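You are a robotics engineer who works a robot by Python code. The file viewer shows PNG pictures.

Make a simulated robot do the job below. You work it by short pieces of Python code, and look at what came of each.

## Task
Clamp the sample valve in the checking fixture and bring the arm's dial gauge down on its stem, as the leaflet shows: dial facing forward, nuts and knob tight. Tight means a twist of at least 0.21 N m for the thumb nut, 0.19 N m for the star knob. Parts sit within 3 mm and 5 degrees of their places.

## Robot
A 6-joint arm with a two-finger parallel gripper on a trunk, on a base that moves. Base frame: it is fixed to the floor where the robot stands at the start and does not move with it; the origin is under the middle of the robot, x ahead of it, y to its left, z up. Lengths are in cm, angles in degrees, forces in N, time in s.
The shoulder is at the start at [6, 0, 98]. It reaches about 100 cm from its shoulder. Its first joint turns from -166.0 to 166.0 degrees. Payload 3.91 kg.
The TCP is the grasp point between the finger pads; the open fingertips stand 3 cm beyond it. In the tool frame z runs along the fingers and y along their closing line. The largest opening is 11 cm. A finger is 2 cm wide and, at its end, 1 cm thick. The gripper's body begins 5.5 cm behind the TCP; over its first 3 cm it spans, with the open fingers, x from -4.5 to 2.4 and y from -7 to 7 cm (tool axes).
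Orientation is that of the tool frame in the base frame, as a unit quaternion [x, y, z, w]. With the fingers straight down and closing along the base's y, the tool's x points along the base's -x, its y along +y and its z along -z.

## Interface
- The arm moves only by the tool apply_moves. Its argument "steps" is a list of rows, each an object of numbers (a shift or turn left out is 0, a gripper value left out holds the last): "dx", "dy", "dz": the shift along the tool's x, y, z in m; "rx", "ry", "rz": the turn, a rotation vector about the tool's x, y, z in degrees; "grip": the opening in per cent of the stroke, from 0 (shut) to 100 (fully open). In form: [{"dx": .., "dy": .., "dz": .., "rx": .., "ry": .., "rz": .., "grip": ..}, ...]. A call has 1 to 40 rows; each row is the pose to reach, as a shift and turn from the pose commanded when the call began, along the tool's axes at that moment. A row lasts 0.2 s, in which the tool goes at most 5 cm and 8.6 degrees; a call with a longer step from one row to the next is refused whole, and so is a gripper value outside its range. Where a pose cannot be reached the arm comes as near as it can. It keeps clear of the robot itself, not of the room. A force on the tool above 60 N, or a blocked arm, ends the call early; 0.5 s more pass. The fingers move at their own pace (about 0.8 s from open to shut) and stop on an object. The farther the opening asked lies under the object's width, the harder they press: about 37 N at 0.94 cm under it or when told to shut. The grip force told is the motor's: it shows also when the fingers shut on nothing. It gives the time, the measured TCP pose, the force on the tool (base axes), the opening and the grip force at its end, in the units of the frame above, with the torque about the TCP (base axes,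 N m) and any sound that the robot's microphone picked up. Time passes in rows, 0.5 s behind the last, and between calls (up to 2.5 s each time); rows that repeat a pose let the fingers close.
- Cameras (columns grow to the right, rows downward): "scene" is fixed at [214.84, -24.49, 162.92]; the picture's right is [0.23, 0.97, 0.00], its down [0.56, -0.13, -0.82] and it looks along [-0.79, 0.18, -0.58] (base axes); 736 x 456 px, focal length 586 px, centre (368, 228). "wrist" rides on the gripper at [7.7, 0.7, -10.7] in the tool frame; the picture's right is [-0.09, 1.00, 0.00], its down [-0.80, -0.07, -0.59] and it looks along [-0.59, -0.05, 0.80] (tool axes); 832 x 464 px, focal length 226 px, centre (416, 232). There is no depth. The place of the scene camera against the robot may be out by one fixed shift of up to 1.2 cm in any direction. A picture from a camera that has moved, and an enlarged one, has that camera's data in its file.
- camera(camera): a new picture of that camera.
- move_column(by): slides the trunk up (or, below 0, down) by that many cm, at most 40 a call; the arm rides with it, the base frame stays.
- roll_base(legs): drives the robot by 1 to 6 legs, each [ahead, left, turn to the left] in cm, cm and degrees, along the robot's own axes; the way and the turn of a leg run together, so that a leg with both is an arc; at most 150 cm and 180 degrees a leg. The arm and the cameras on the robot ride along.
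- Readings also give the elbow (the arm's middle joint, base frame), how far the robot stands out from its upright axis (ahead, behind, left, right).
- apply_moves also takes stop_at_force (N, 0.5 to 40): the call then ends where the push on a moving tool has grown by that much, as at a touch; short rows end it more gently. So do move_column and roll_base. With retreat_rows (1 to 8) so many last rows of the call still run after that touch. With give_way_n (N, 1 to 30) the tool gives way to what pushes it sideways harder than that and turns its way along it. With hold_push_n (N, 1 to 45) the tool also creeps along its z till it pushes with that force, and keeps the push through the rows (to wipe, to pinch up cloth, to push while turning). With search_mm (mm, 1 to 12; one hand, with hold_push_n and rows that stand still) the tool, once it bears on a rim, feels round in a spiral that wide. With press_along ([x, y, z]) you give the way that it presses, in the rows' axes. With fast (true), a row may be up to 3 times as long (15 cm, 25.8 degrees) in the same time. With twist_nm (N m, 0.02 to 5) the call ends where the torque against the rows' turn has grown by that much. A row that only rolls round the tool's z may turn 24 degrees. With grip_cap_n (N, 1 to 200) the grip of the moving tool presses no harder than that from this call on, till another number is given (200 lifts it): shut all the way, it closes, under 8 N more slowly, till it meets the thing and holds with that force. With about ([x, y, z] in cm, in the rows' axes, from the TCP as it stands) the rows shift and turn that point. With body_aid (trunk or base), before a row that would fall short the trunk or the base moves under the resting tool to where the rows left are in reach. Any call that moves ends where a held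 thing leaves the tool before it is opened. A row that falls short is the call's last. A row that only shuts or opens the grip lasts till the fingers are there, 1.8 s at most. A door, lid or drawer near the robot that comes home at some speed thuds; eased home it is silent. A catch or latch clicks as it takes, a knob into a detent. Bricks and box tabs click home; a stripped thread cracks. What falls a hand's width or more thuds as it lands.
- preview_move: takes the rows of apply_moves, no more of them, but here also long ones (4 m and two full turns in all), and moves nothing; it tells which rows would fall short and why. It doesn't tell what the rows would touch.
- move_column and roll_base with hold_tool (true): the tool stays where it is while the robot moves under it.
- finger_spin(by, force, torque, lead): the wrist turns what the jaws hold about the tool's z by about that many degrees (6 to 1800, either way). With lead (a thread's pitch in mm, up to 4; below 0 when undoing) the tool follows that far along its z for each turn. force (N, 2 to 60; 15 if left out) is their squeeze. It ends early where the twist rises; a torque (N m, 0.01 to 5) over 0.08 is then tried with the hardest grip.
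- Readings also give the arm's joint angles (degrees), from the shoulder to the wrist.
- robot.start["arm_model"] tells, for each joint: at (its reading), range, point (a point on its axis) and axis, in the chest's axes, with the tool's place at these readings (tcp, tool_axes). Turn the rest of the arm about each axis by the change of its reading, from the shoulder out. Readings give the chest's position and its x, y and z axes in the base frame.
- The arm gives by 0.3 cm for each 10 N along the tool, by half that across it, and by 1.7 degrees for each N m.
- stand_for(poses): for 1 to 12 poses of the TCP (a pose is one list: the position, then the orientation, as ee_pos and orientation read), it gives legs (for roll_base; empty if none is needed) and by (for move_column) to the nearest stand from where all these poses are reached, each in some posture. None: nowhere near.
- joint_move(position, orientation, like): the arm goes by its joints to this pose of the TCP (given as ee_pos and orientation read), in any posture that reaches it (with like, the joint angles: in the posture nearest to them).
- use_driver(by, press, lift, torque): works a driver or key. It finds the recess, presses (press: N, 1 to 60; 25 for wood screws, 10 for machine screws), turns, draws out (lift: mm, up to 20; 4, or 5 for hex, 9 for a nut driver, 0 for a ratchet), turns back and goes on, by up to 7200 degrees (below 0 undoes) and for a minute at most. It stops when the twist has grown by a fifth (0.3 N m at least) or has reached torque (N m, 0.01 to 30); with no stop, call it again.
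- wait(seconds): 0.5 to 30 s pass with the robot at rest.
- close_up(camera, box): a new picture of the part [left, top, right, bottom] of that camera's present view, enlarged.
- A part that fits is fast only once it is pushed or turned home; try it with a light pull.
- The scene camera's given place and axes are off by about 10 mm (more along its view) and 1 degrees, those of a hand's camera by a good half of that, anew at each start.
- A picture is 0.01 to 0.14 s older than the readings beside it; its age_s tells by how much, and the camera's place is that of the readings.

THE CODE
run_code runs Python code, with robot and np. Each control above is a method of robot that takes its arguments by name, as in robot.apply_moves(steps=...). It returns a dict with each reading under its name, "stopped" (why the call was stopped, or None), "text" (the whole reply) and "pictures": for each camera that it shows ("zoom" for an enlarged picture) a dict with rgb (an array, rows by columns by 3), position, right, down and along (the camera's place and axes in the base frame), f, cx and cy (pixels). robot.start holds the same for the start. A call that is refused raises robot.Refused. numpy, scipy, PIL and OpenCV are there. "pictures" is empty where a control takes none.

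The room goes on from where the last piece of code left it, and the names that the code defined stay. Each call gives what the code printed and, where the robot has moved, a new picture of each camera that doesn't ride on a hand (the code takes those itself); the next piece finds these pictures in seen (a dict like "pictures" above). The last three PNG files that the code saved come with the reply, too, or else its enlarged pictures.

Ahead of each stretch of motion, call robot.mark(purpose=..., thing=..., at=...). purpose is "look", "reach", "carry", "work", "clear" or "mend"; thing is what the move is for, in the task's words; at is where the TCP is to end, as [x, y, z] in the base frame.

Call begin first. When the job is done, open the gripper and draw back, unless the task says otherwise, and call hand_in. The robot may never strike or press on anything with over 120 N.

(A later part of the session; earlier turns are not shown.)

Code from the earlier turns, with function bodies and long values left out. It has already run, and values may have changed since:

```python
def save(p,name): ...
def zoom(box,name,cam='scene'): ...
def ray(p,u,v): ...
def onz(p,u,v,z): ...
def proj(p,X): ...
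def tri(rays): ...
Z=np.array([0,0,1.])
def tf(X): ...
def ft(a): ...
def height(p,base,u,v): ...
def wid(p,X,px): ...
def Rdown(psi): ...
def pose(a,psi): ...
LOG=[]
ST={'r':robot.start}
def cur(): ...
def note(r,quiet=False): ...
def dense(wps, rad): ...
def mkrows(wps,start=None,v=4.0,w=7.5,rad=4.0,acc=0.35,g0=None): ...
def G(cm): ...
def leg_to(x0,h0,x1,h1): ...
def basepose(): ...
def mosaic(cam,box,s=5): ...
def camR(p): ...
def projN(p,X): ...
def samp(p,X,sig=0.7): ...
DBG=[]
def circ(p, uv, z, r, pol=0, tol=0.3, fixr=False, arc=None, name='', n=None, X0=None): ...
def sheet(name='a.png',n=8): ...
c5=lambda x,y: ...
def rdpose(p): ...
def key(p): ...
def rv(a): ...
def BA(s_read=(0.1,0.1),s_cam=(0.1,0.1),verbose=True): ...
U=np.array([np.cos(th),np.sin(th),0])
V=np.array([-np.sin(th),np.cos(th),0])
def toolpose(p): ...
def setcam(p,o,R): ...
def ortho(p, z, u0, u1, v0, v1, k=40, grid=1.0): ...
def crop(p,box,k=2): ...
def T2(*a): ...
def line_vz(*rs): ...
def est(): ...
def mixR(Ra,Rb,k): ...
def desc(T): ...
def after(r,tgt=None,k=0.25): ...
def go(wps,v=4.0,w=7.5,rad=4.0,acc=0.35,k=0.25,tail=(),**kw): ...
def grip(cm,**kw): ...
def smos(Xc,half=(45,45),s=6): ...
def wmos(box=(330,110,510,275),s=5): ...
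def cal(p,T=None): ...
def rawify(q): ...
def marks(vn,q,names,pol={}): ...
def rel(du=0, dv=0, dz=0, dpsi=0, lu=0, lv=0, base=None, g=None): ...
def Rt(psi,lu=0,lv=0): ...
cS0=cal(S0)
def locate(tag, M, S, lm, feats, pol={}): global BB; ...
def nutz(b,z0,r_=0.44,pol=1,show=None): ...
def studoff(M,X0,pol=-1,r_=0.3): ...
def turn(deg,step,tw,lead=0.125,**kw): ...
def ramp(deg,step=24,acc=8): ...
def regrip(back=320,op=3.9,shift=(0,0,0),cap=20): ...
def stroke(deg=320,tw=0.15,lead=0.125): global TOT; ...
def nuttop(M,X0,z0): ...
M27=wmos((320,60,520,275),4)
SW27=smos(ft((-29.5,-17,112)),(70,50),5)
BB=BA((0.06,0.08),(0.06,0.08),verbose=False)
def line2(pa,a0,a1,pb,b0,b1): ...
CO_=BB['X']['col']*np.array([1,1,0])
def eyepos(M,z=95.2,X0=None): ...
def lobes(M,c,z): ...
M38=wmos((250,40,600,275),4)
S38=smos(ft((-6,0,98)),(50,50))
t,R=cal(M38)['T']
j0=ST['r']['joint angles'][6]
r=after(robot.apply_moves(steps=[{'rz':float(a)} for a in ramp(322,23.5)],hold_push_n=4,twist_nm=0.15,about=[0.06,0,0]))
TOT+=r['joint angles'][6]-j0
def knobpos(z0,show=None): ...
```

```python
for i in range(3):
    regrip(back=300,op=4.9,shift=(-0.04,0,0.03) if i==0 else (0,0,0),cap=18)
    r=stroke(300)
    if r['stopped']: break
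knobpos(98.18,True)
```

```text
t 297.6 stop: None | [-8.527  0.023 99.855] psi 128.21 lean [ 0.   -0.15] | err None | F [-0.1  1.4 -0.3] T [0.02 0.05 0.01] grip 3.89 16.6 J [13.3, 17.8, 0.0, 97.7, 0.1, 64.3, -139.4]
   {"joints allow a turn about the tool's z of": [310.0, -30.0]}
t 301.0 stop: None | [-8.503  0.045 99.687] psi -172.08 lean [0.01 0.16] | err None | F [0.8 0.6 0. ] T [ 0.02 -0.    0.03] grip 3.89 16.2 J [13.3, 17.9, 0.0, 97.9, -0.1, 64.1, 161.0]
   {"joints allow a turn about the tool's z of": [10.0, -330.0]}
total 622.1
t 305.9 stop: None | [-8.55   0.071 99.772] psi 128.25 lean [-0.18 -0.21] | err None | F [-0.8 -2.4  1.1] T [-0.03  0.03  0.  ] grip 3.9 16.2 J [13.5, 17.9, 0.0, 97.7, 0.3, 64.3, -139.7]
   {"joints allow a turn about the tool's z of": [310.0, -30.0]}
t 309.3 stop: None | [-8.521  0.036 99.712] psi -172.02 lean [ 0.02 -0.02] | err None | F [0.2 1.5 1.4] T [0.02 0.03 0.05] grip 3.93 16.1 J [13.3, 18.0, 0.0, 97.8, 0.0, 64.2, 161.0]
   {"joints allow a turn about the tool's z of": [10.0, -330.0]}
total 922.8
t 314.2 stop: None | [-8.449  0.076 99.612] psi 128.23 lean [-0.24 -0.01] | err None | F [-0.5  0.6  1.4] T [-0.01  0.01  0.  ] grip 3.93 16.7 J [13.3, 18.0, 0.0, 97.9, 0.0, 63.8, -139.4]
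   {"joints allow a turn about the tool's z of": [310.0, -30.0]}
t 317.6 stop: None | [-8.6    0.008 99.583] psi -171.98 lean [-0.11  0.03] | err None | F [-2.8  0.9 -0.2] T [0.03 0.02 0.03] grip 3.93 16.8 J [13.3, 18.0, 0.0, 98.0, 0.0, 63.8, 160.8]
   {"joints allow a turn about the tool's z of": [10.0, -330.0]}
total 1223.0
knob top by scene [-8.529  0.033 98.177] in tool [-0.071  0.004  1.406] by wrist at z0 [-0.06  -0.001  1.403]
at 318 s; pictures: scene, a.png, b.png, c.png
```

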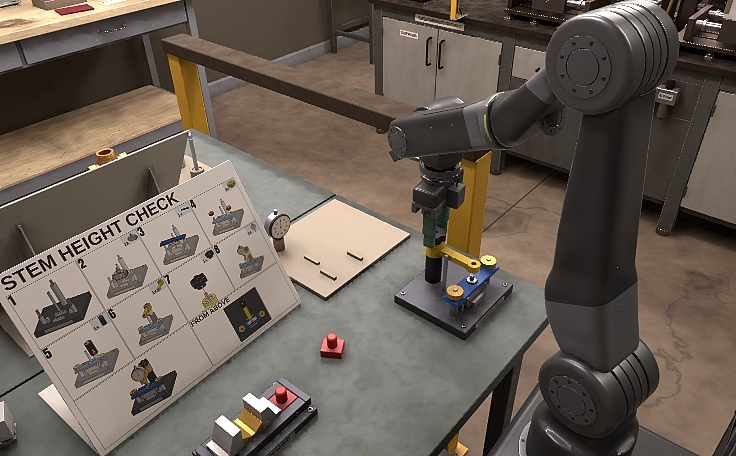

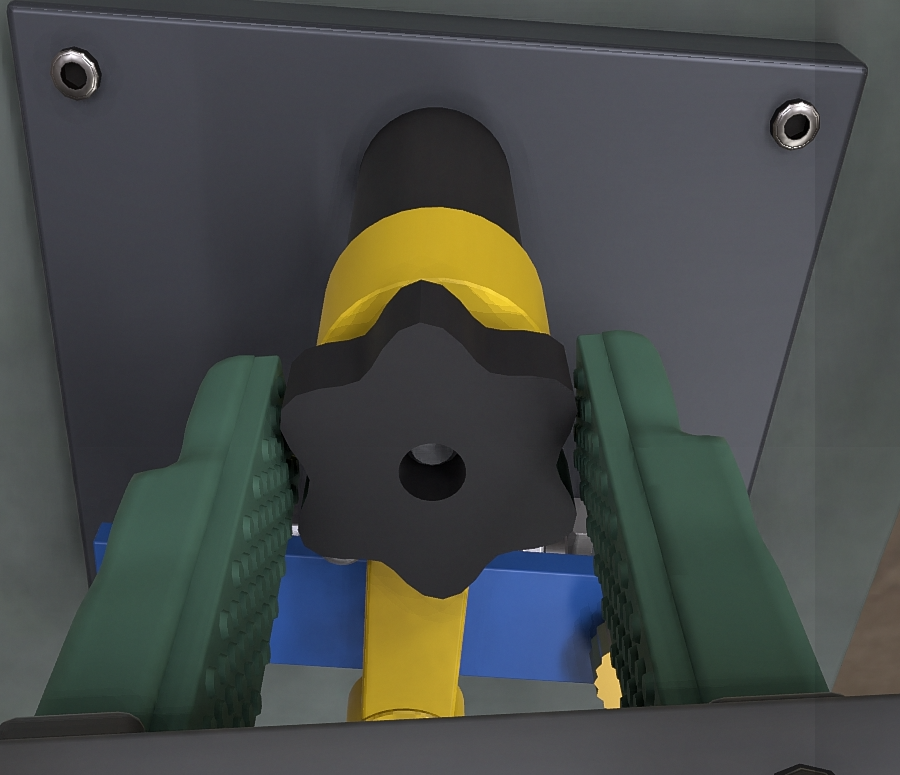

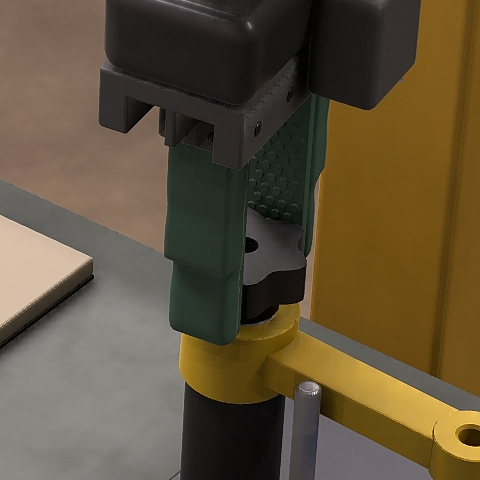

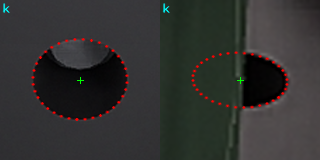

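```python
regrip(back=300,op=4.9,shift=(0.03,0.0,0.03),cap=16)
an=list(np.cumsum([8,16,23,23,23,23,20,14,10]));an+=list(an[-1]+4.8*np.arange(1,32))
j0=ST['r']['joint angles'][6]
r=after(robot.apply_moves(steps=[{'rz':float(a),'dz':float(a/360*0.00125)} for a in an],twist_nm=0.28));print('turned',r['joint angles'][6]-j0,r['wrist_torque'])
```

```text
t 322.8 stop: None | [-8.491  0.018 99.723] psi 128.25 lean [-0.07 -0.07] | err None | F [-0.1  2.4  0.9] T [ 0.05 -0.03 -0.01] grip 3.91 13.9 J [13.3, 18.0, 0.0, 97.8, 0.0, 64.1, -139.4]
   {"joints allow a turn about the tool's z of": [310.0, -30.0]}
t 328.9 stop: stopped in row 24: the torque grew by the amount asked; the commanded pose is now the measured one | [-8.53  -0.008 99.552] psi -97.28 lean [-0.15 -0.04] | err None | F [-2.9 -0.  -0.2] T [ 0.01  0.04 -0.25] grip 3.81 13.0 J [13.3, 18.0, 0.0, 98.1, 0.1, 63.8, 86.2]
   {"joints allow a turn about the tool's z of": [80.0, -250.0], 'stopped in row 24': 'the torque grew by the amount asked; the commanded pose is now the measured one'}
turned 225.60000000000002 [-0.02, 0.04, -0.25]
at 329 s; pictures: scene
```

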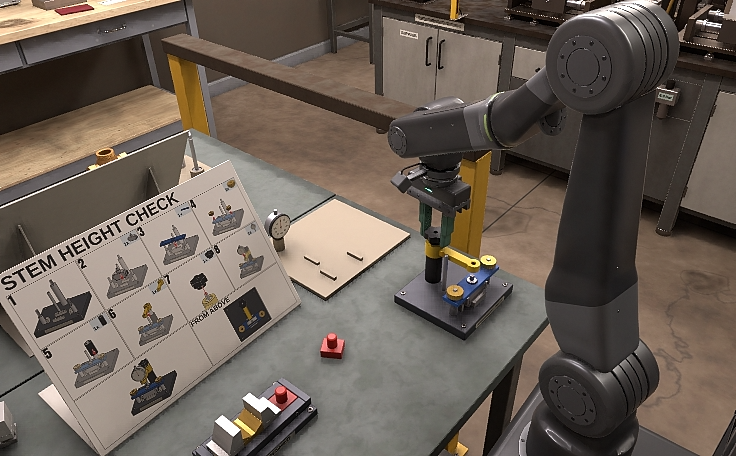

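```python
j0=ST['r']['joint angles'][6]
r=after(robot.apply_moves(steps=[{'rz':1.4},{'rz':2.8}]));print(r['joint angles'][6]-j0,r['wrist_torque'])
```

```text
t 329.6 stop: None | [-8.496 -0.018 99.59 ] psi -98.86 lean [-0.12 -0.05] | err None | F [-1.2  1.   0.4] T [ 0.03 -0.03  0.32] grip 3.82 14.4 J [13.2, 18.1, 0.0, 98.0, 0.0, 63.8, 87.8]
   {"joints allow a turn about the tool's z of": [80.0, -260.0]}
1.5999999999999943 [0.04, -0.01, 0.32]
at 330 s; pictures: scene
```

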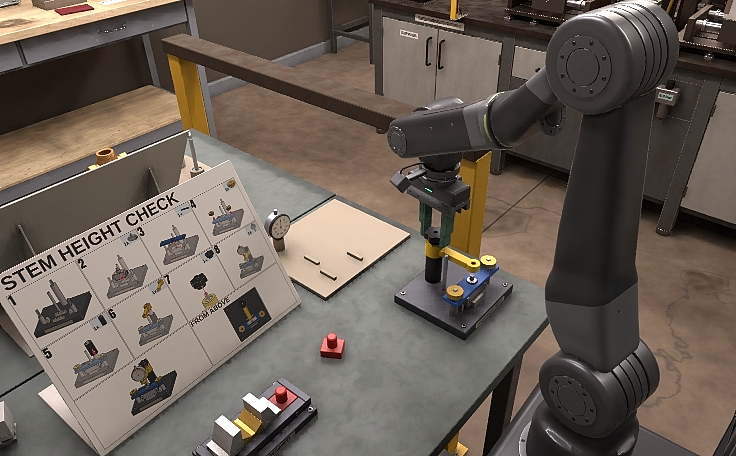

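```python
print([ (l.get('time_s'),k) for l in LOG for k in l if 'sound' in k or 'hear' in k])
t,R=M27['T'];Wc=t-20.5*R[:,2];j1=np.radians(-4.4);hd=np.radians(-142.0)
arm=np.array([np.cos(hd-j1),np.sin(hd-j1),0]);left=np.array([-arm[1],arm[0],0]);print('arm dir',arm@U,arm@V)
cW=cal(SW27)
X_,e=tri([ray(cW,202,207),(Wc,left)]);off=(X_-Wc)@left;print('cap offset',off,e)
for q_ in [(160,130),(152,180),(225,273),(240,283),(330,280),(590,262),(325,108),(545,80)]:
    o,d=ray(cW,*q_);P_=o+d*((Wc+left*(off-0.3)-o)@left)/(d@left);print(q_,'along',round((P_-Wc)@arm,1),'up',round(P_[2]-Wc[2],1))
# leaflet edge from the scene and wrist pictures
e0,e1=line2(cS0,(300,303),(229,160),M27,(134,132),(800,196));print('leaflet edge',tf(e0),tf(e1))
SD=smos(ft((-40,-11.6,91)),(25,30));sd=crop(SD,(0,0,300,360),3);save(sd,'a.png')
for n,q_ in [('cap',(251,68))]: pass
SE=smos(ft((-4,0,94)),(50,50));save(crop(SE,(0,0,600,600),1.6),'b.png')
```

```text
[]
arm dir -0.9936383416307855 -0.1126181425935561
cap offset 9.927893350816019 [0.058238519522029075, 0.05823851952202141]
(160, 130) along 1.7 up 2.0
(152, 180) along 2.4 up 0.0
(225, 273) along -0.4 up -2.6
(240, 283) along -1.0 up -2.7
(330, 280) along -5.0 up -1.4
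(590, 262) along -15.6 up 2.4
(325, 108) along -5.7 up 4.8
(545, 80) along -14.4 up 7.9
leaflet edge [-25.742 -19.731  84.373] [-40.05  -20.471 111.138]
at 330 s; pictures: a.png, b.png
```

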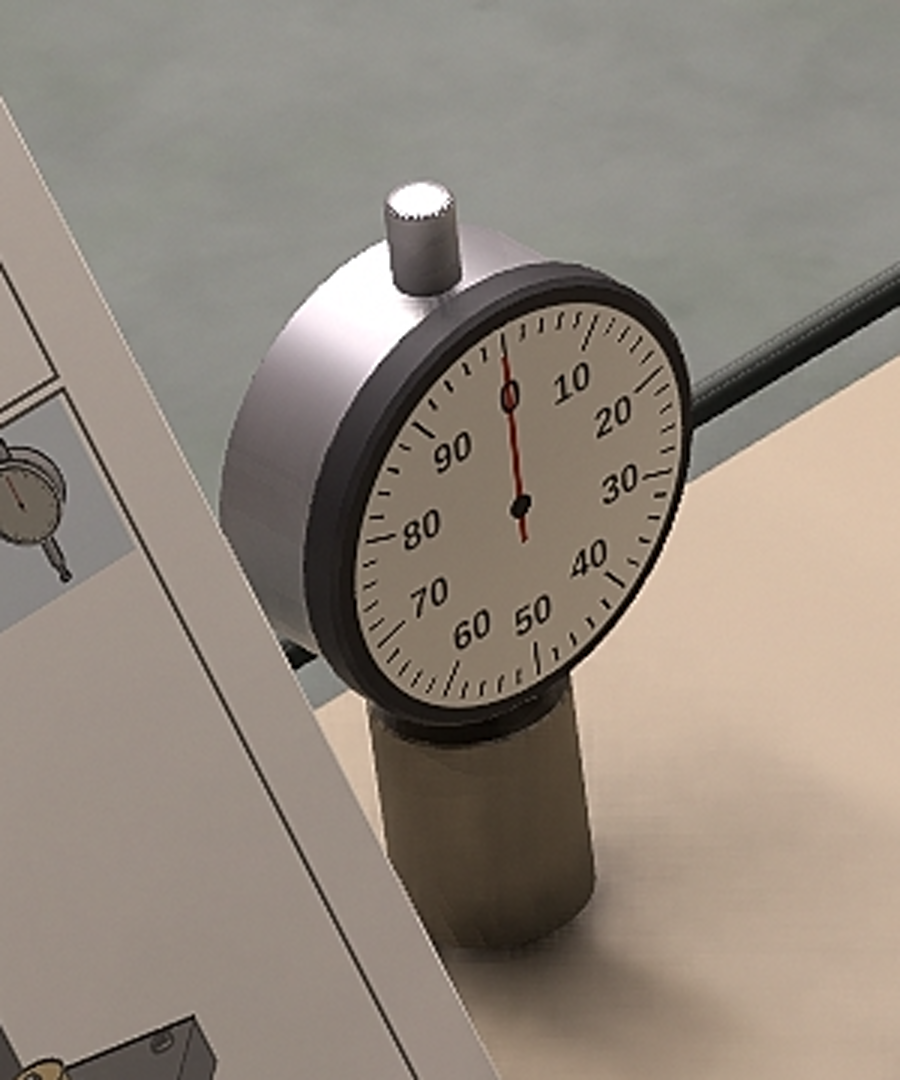

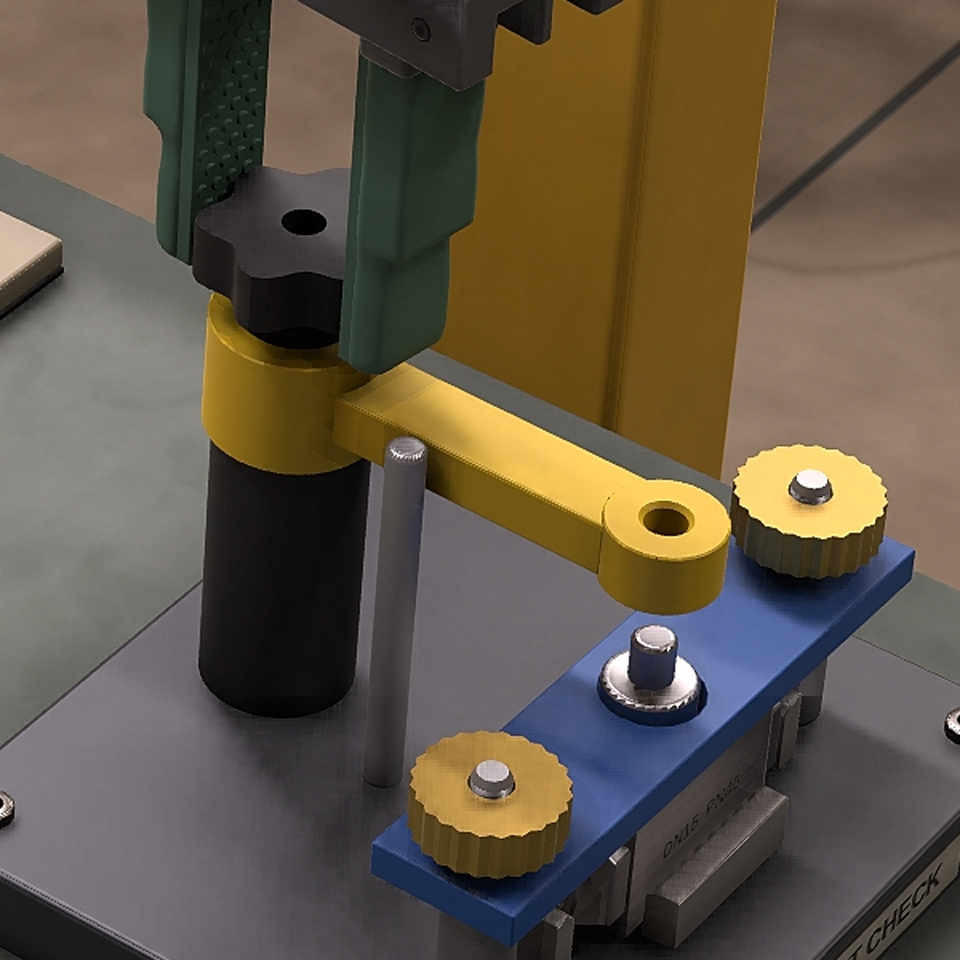

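```python
robot.mark(purpose='clear',thing='star knob',at=[float(x) for x in CO_+Z*104])
grip(5.0,grip_cap_n=25);ST['cmd']=est()
RD=Rt(90,0,-7);PD=ft((-39.97,-11.72,92.4))-3*RD[:,2];print(tf(PD))
robot.mark(purpose='reach',thing='dial gauge',at=[float(x) for x in PD])
p0,R0=ST['cmd']
wps=[(p0+Z*3.2,R0,None),(ft((-9.5,-0.2,105.5)),Rt(-85),None),(ft((-27,-6,106)),Rt(35,0,-4),G(4.0)),(PD-10*RD[:,2],Rt(82,0,-7),None),(PD-5*RD[:,2],RD,None)]
rows=mkrows(wps,start=ST['cmd'],rad=[1,2,5,3],v=3.6,w=8.2,acc=0.3);print(len(rows),robot.preview_move(steps=rows)['text'])
go(wps,rad=[1,2,5,3],v=3.6,w=8.2,acc=0.3,k=0.6)
M39=wmos((330,90,510,275),5);save(M39,'a.png')
S39=smos(ft((-40,-14,103)),(65,75),5);save(S39,'b.png')
S39f=smos(ft((-4,0,94)),(50,50));save(crop(S39f,(0,0,600,600),1.6),'c.png')
```

```text
t 330.3 stop: None | [-8.599 -0.139 99.473] psi -99.40 lean [-0.06 -0.02] | err [-0.103 -0.121 -0.118] | F [ 0.  -0.3 -1.1] T [ 0.01  0.   -0.04] grip 5.0 0.0 J [13.2, 18.1, 0.0, 98.0, 0.1, 63.8, 88.4]
   {'mean force': [-0.89, 0.23, 0.75], "joints allow a turn about the tool's z of": [80.0, -260.0]}
[-39.97  -11.354  95.378]
27 would fall short: row 25, 26, 27 (row 25: joint 6 at its end (1 is at the shoulder); short by 0.7 cm and 104.0 degrees; another posture of the arm reaches the last pose; with body_aid the robot looks for a place from which the rows are in reach)
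t 336.2 stop: None | [-39.809 -10.587 100.331] psi 89.96 lean [-0.36 -7.02] | err [ 0.161  0.158 -0.009] | F [ 0.2 -0.6 -0.3] T [-0.02  0.01  0.  ] grip 3.99 0.0 J [1.5, 54.1, 0.0, 36.8, 7.0, 88.5, -89.4]
   {"joints allow a turn about the tool's z of": [260.0, -80.0]}
at 336 s; pictures: scene, a.png, b.png, c.png
```

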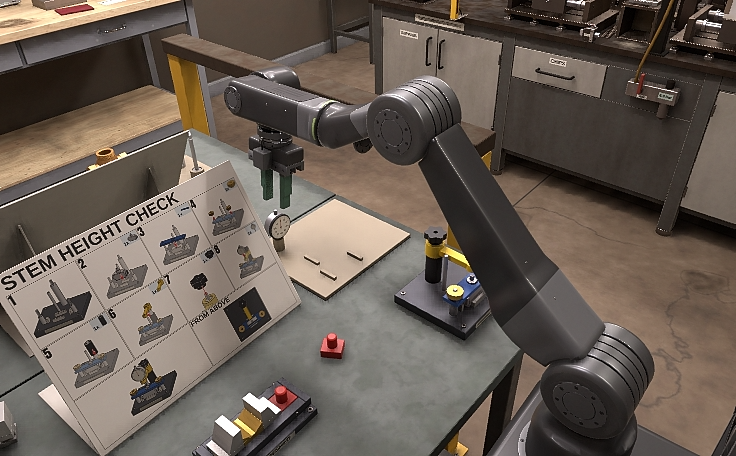

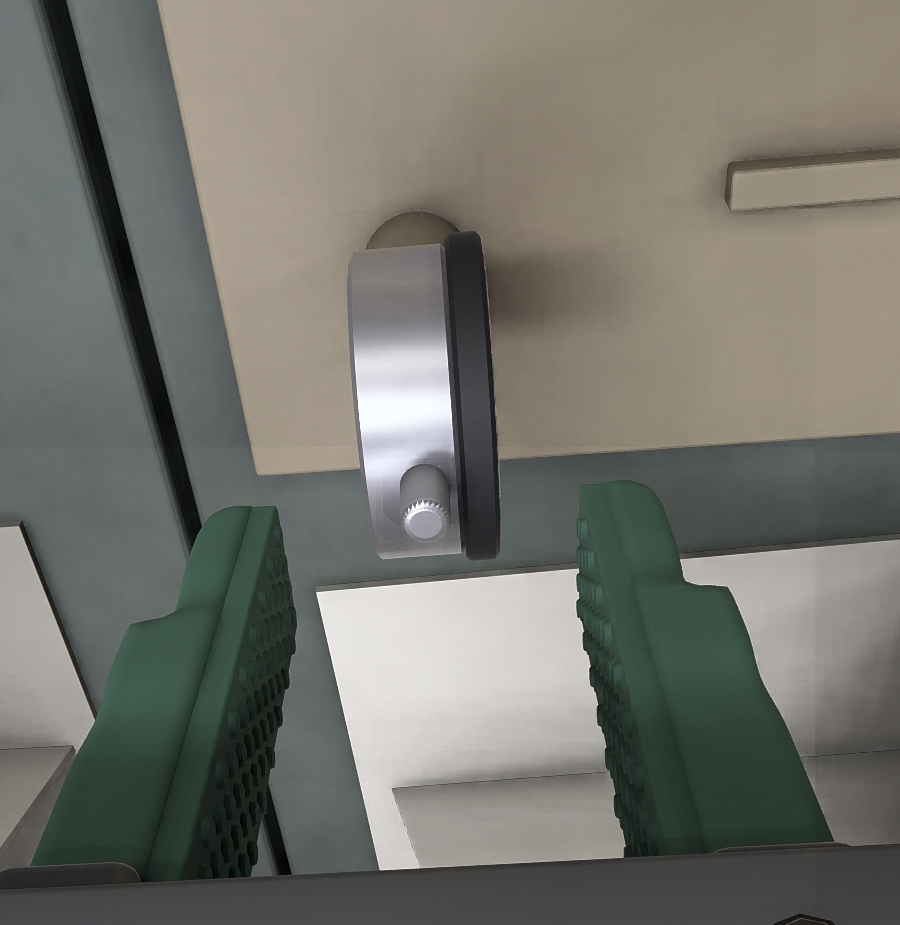

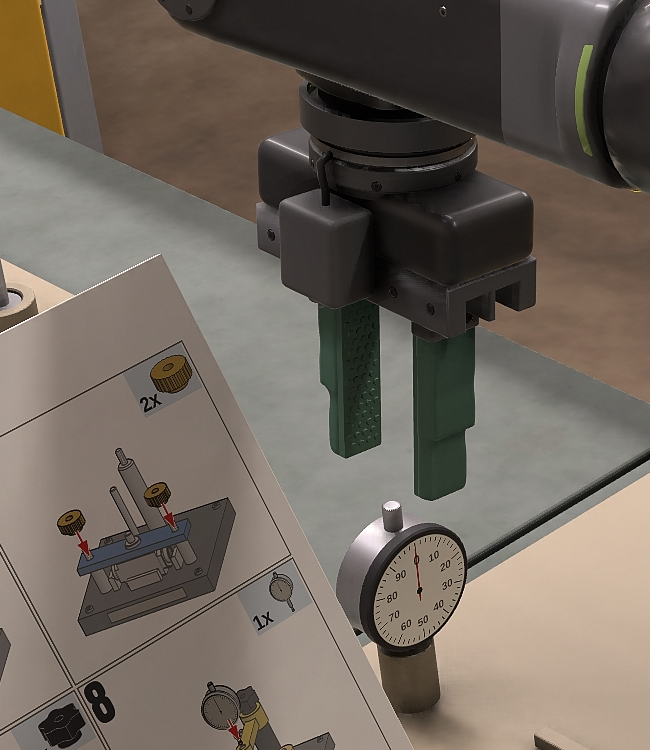

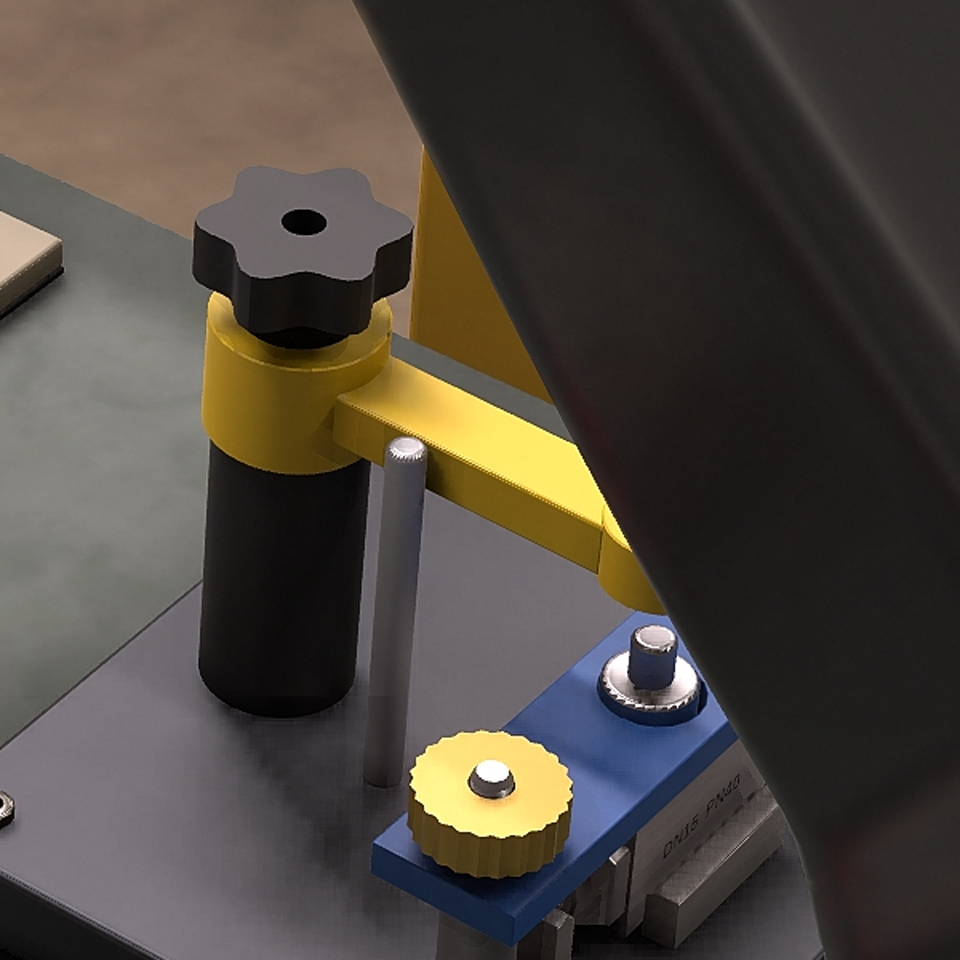

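```python
def oncyl(p,u_,v_,c,r_):
    o,d=ray(p,u_,v_);o=tf(o);d=np.array([d@U,d@V,d[2]]);oo=o[1:]-np.array(c);dd=d[1:]
    a=dd@dd;b=2*oo@dd;cc=oo@oo-r_*r_;t=(-b-np.sqrt(b*b-4*a*cc))/(2*a);return o+t*d
q=proj(M39,BB['X']['dcap']);print(q)
q,c,rr=circ(M39,(426,524),95.8,0.25,0,name='cap',tol=0.2);print('cap',tf(c),rr);offd=tf(c)-tf(BB['X']['dcap']);print(offd);sheet('b.png',2)
cc=(-11.6+offd[1],92.03)
for q_ in[(348,300),(352,370),(358,440),(368,510)]: print('back',oncyl(M39,*q_,cc,2.5))
for q_ in[(489,300),(493,370),(498,440),(500,510)]: print('front',oncyl(M39,*q_,cc,2.6))
t,R=M39['T'];print('axis at z=93.5',tf(t+R[:,2]*(t[2]-93.5)/-R[2,2]))
save(crop(M39,(300,190,560,590),2.5),'a.png')
```

```text
[418.341 531.842]
cap [-39.969 -11.428  95.8  ] 0.24769803813223165
[0.122 0.146 0.031]
back [-41.034  -9.088  92.836]
back [-41.     -9.765  93.872]
back [-40.992 -10.689  94.41 ]
back [-40.974 -11.962  94.478]
front [-38.802  -9.114  93.162]
front [-38.802  -9.834  94.063]
front [-38.777 -10.78   94.541]
front [-38.79  -12.076  94.555]
axis at z=93.5 [-39.851 -11.431  93.5  ]
at 336 s; pictures: b.png, a.png
```

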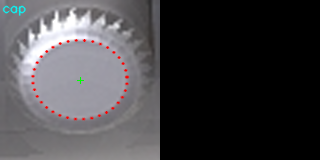

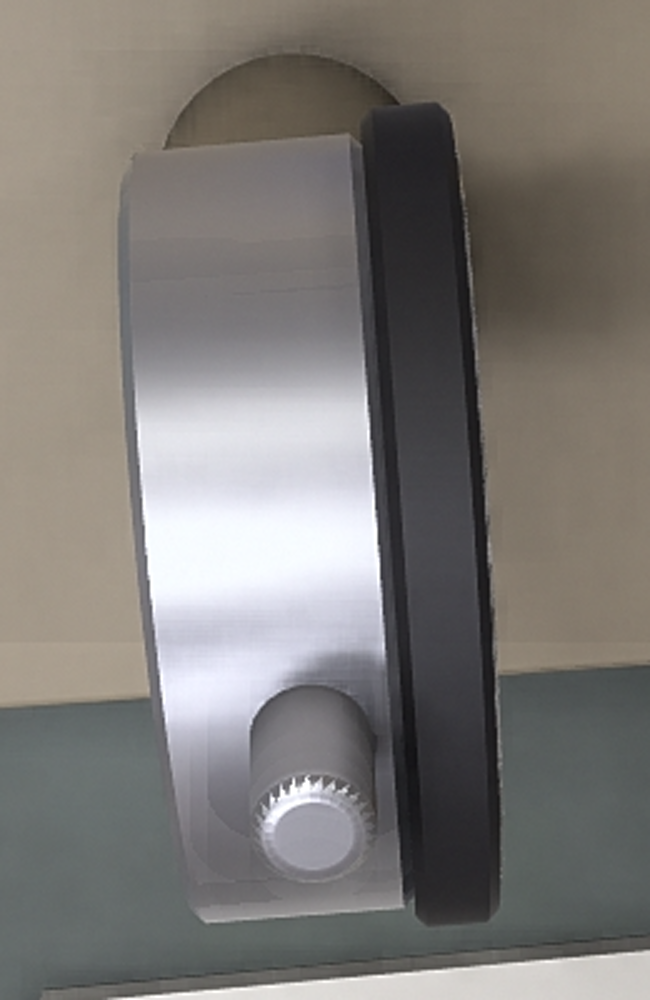

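```python
go([rel(-0.06,-0.58,-4.95,0,0.3,0)],v=1.5,tail=[0],grip_cap_n=28)
M40=wmos((330,110,510,275),5);save(M40,'a.png')
S40=smos(ft((-40,-14,103)),(65,75),5);save(S40,'b.png')
```

```text
t 339.0 stop: None | [-39.988 -11.118  95.533] psi 89.85 lean [-0.07 -7.04] | err [-0.054  0.113  0.148] | F [-2.3  0.3 -0.2] T [0.01 0.08 0.01] grip 2.15 25.5 J [1.1, 56.2, 0.0, 40.5, 7.1, 82.9, -89.7]
   {"joints allow a turn about the tool's z of": [260.0, -80.0]}
at 339 s; pictures: scene, a.png, b.png
```

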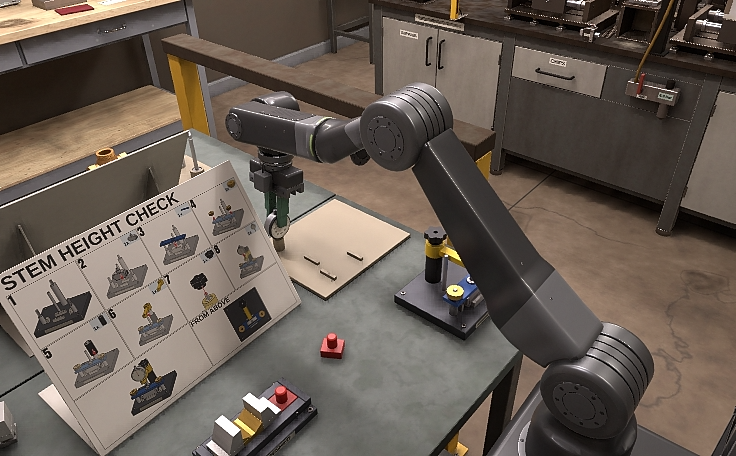

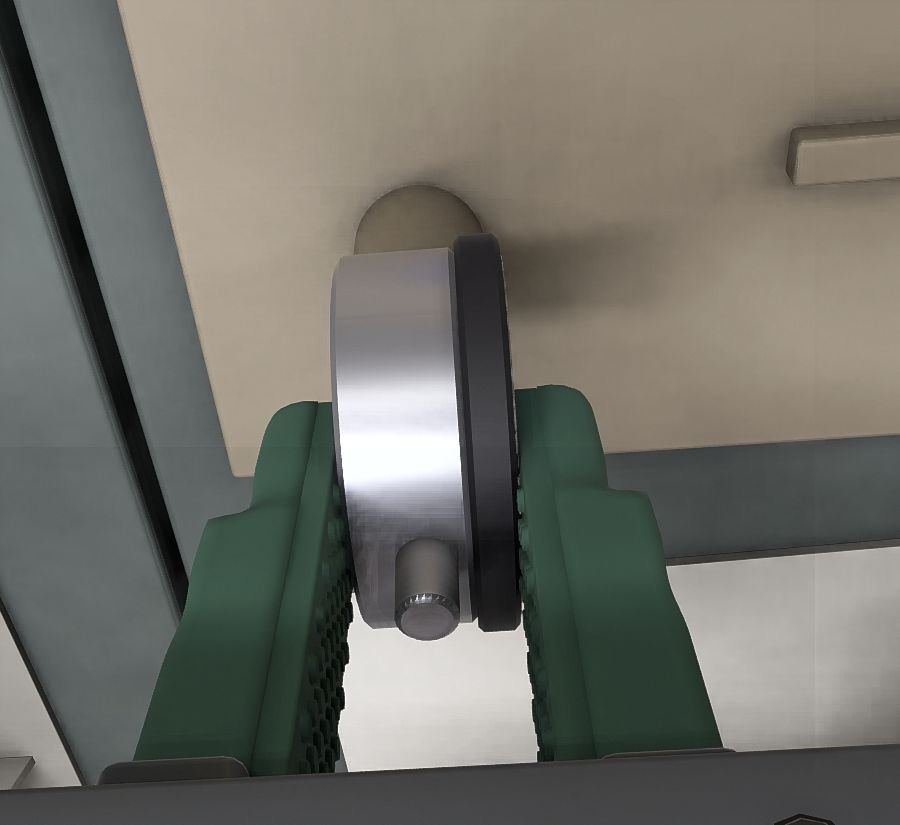

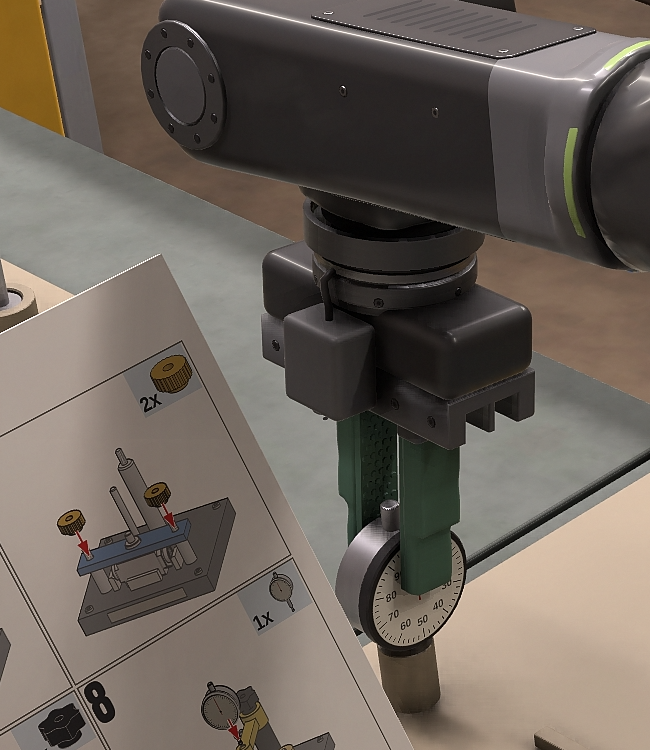

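```python
PE=ft((0.02,0.40,0))
robot.mark(purpose='carry',thing='dial gauge',at=[float(x) for x in PE+Z*101.7])
p0,R0=ST['cmd'];Rf=Rt(90,0,-7)
go([(p0+Z*9,R0,None),(ft((-25,-7,110)),Rf,None),(PE+Z*110,Rf,None),(PE+Z*105.6,Rf,None)],rad=[4,6,3],v=3.4,acc=0.2,k=0.4)
M41=wmos((280,30,560,275),4);save(M41,'a.png')
S41=smos(ft((-1,0,99)),(50,55));save(crop(S41,(0,0,600,660),1.6),'b.png')
```

```text
t 343.5 stop: None | [  0.257   0.408 105.787] psi 89.91 lean [ 0.03 -7.03] | err [0.237 0.008 0.187] | F [ 0.  -0.5 -1.4] T [0.01 0.04 0.02] grip 2.15 24.9 J [21.6, 5.2, 0.0, 100.2, 6.8, 77.1, -111.0]
   {"joints allow a turn about the tool's z of": [280.0, -60.0]}
at 343 s; pictures: scene, a.png, b.png
```

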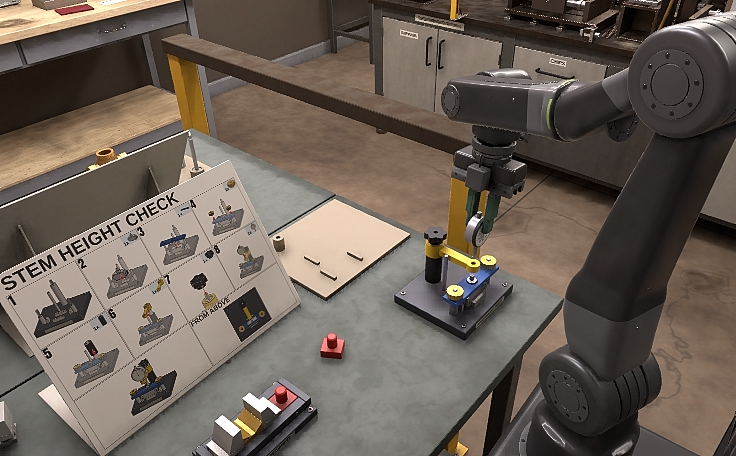

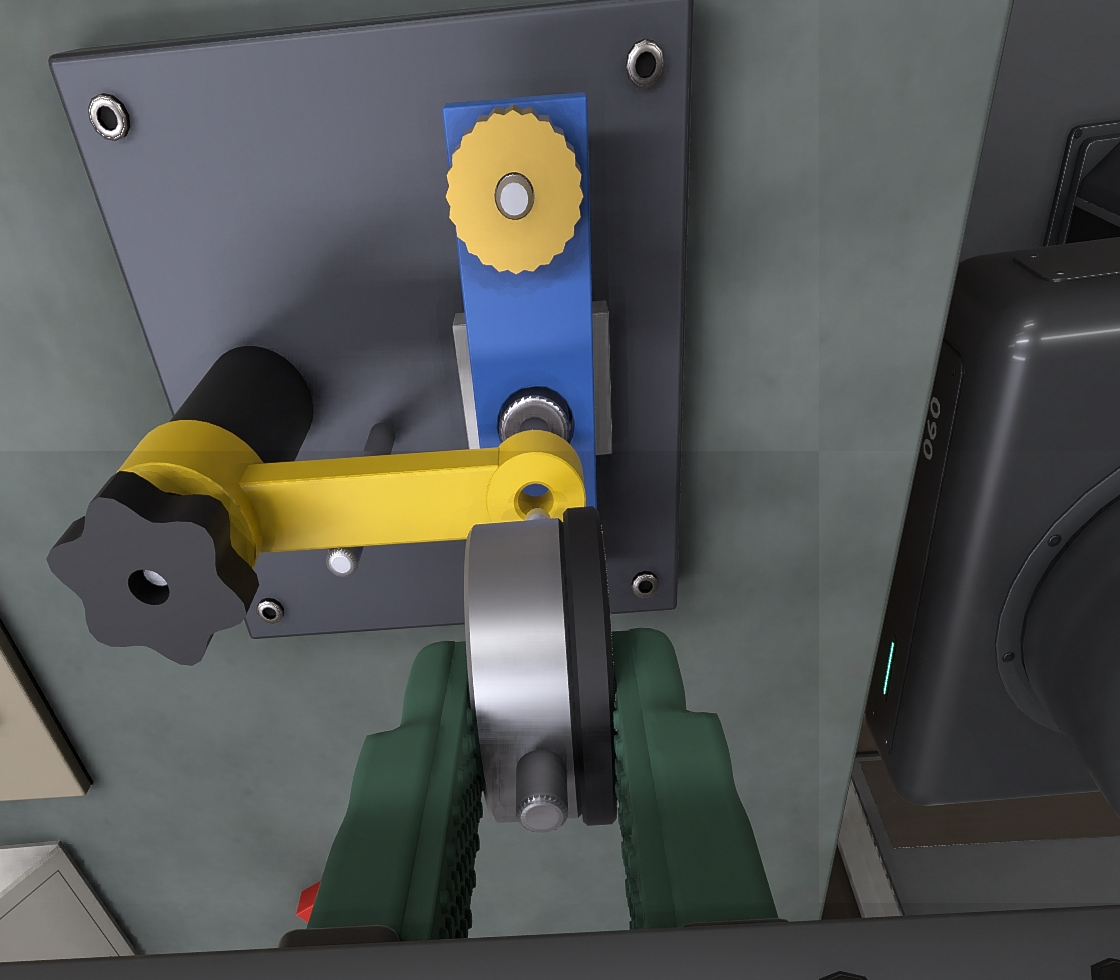

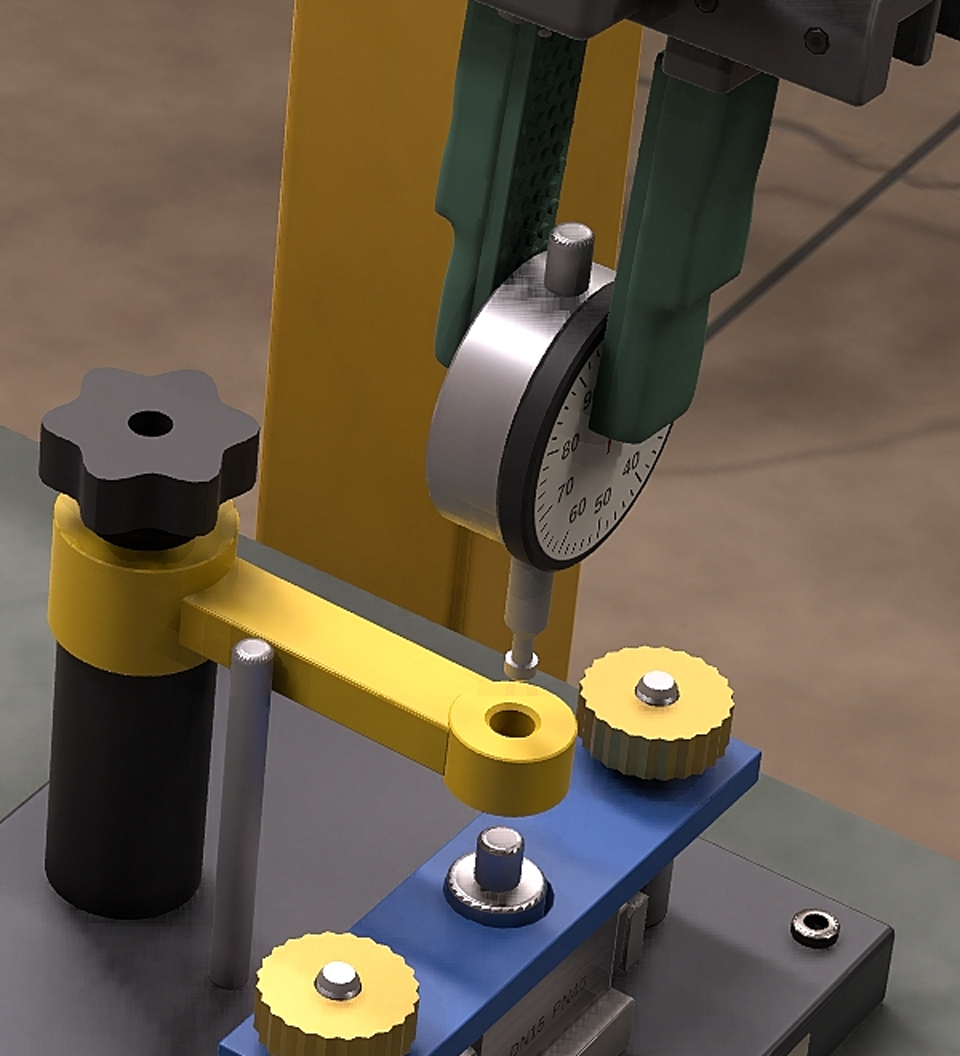

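```python
M41=wmos((290,30,460,250),6)
marks('M41',M41,['studR','sFR','sBR','sBL','sFL']);DBG.clear()
BB=BA((0.06,0.08),(0.06,0.08),verbose=False)
M41=cal(M41);S41=cal(S41);print(desc(M41['T']),desc(ST['cmd']))
qs=[]
for p in(M41,S41):
    q=proj(p,ft((-0.05,0,95.22)))
    for tl in(0.2,0.12): q,c,rr=circ(p,q,95.22,0.53,0,tol=tl,name='eye',arc=[(0,230),(310,360)] if p is M41 else None)
    print(tf(c),rr);qs.append(tuple(q))
print('eye',T2(M41,qs[0],S41,qs[1]));sheet('c.png',4)
w41=crop(M41,(660,660,830,790),6);s41=crop(S41,(270,350,380,500),6)
save(w41,'a.png');save(s41,'b.png')
```

```text
studR off [ 0.069 -0.011] r 0.296
sFR off [ 0.072 -0.005] r 0.255
sBR off [ 0.088 -0.015] r 0.254
sBL off [0.1   0.007] r 0.251
sFL off [0.07  0.016] r 0.252
cost 70.20904118671353 he [ 0.046 -0.076 -0.477  0.218  0.028 -0.82 ] +- [0.02  0.012 0.098 0.033 0.04  0.045] 
 scene [ 0.232  0.821 -1.437 -0.963  0.369 -0.37 ] fg [-0.042  0.069  0.003] fs [ 0. -0.]
[  0.201   0.422 105.821] psi 89.89 lean [-0.01 -7.05] [  0.115   0.403 105.675] psi 89.97 lean [ 0.01 -7.  ]
[-0.05  -0.068 95.22 ] 0.48527614892374393
[-0.009 -0.088 95.22 ] 0.5188205758320258
eye (array([-0.036, -0.07 , 95.202]), 0.016)
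at 343 s; pictures: c.png, a.png, b.png
```

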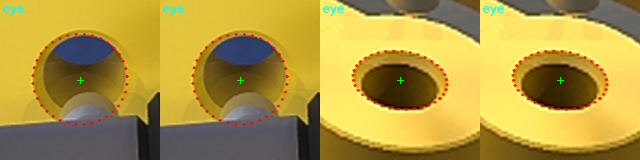

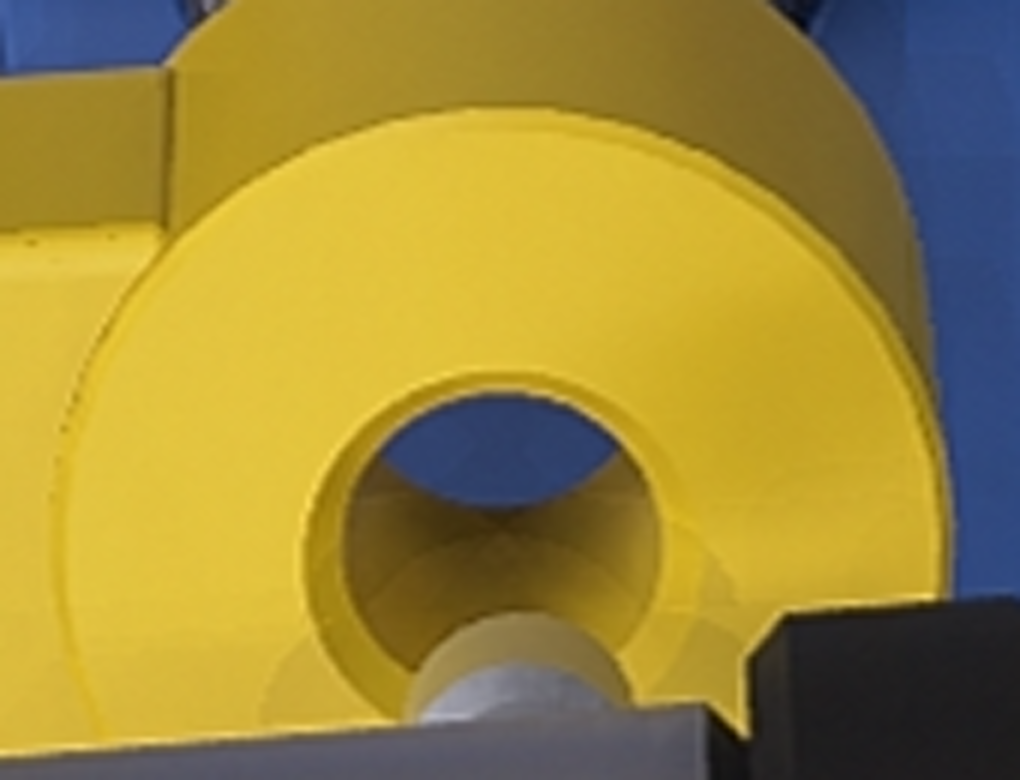

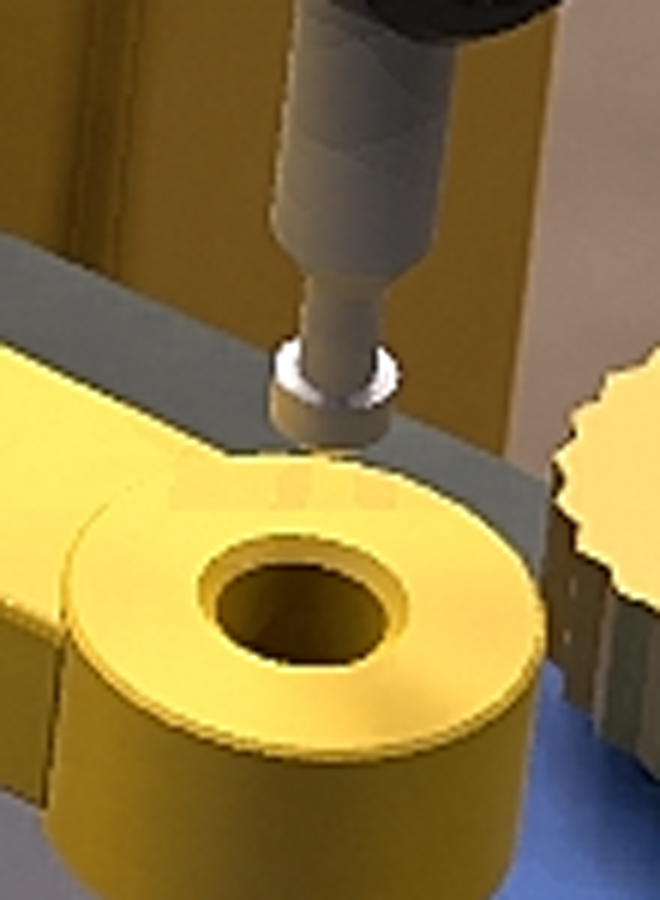

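```python
E_,e=T2(w41,(501,563),s41,(303,601));print('eye',E_,e)
print('eye outer',T2(w41,(503,560),s41,(304,603)))
Tb,e=T2(w41,(521,720),s41,(330,412));print('tip bottom',Tb,e)
Tt,e=T2(w41,(522,773),s41,(337,372));print('tip top',Tt,e)
qs=[]
for p,pl in((M41,0),(S41,-1)):
    q=proj(p,ft((0.1,0.03,106.05)))
    for tl in(0.5,0.25): q,c,rr=circ(p,q,106.05,0.26,pl,tol=tl,name='cap')
    qs.append(tuple(q))
Cp,e=T2(M41,qs[0],S41,qs[1]);print('cap',Cp,e);sheet('c.png',4)
d=Tb-Cp;print('lean of stem',np.degrees(d[:2]/-d[2]),d)
```

```text
eye [-0.008 -0.076 95.201] 0.002
eye outer (array([-0.003, -0.074, 95.19 ]), 0.002)
tip bottom [ 0.018  0.014 96.341] 0.039
tip top [ 0.028  0.005 96.607] 0.031
cap [  0.092   0.015 106.131] 0.031
lean of stem [-0.433 -0.003] [-0.074 -0.001 -9.79 ]
at 343 s; pictures: c.png
```

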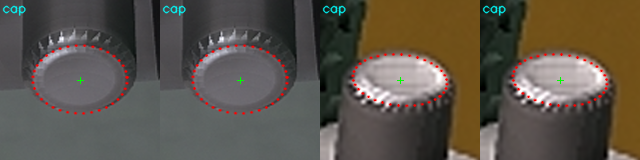

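```python
r=go([rel(-0.08,-0.07,-0.4,0.05,0.35,0.03),rel(-0.08,-0.07,-4.3,0.05,0.35,0.03)],v=0.35,rad=0.15,acc=0.3,stop_at_force=4)
S42=smos(ft((-1,0,96)),(50,55));save(crop(S42,(0,0,600,660),1.6),'b.png')
M42=wmos((290,30,490,270),5);save(M42,'a.png')
```

```text
t 346.9 stop: stopped in row 15: the force on the tool changed by as much as was asked; the commanded pose now lies on the row's line, as far along as the tool got | [ -0.062   0.337 101.912] psi 89.86 lean [ 0.24 -6.67] | err [-0.097  0.003  0.537] | F [-0.6 -0.2 -0.2] T [0.03 0.03 0.  ] grip 2.15 24.8 J [21.1, 8.1, 0.0, 104.2, 6.6, 70.3, -111.2]
   {"joints allow a turn about the tool's z of": [280.0, -60.0], 'stopped in row 15': "the force on the tool changed by as much as was asked; the commanded pose now lies on the row's line, as far along as the tool got"}
at 347 s; pictures: scene, b.png, a.png
```

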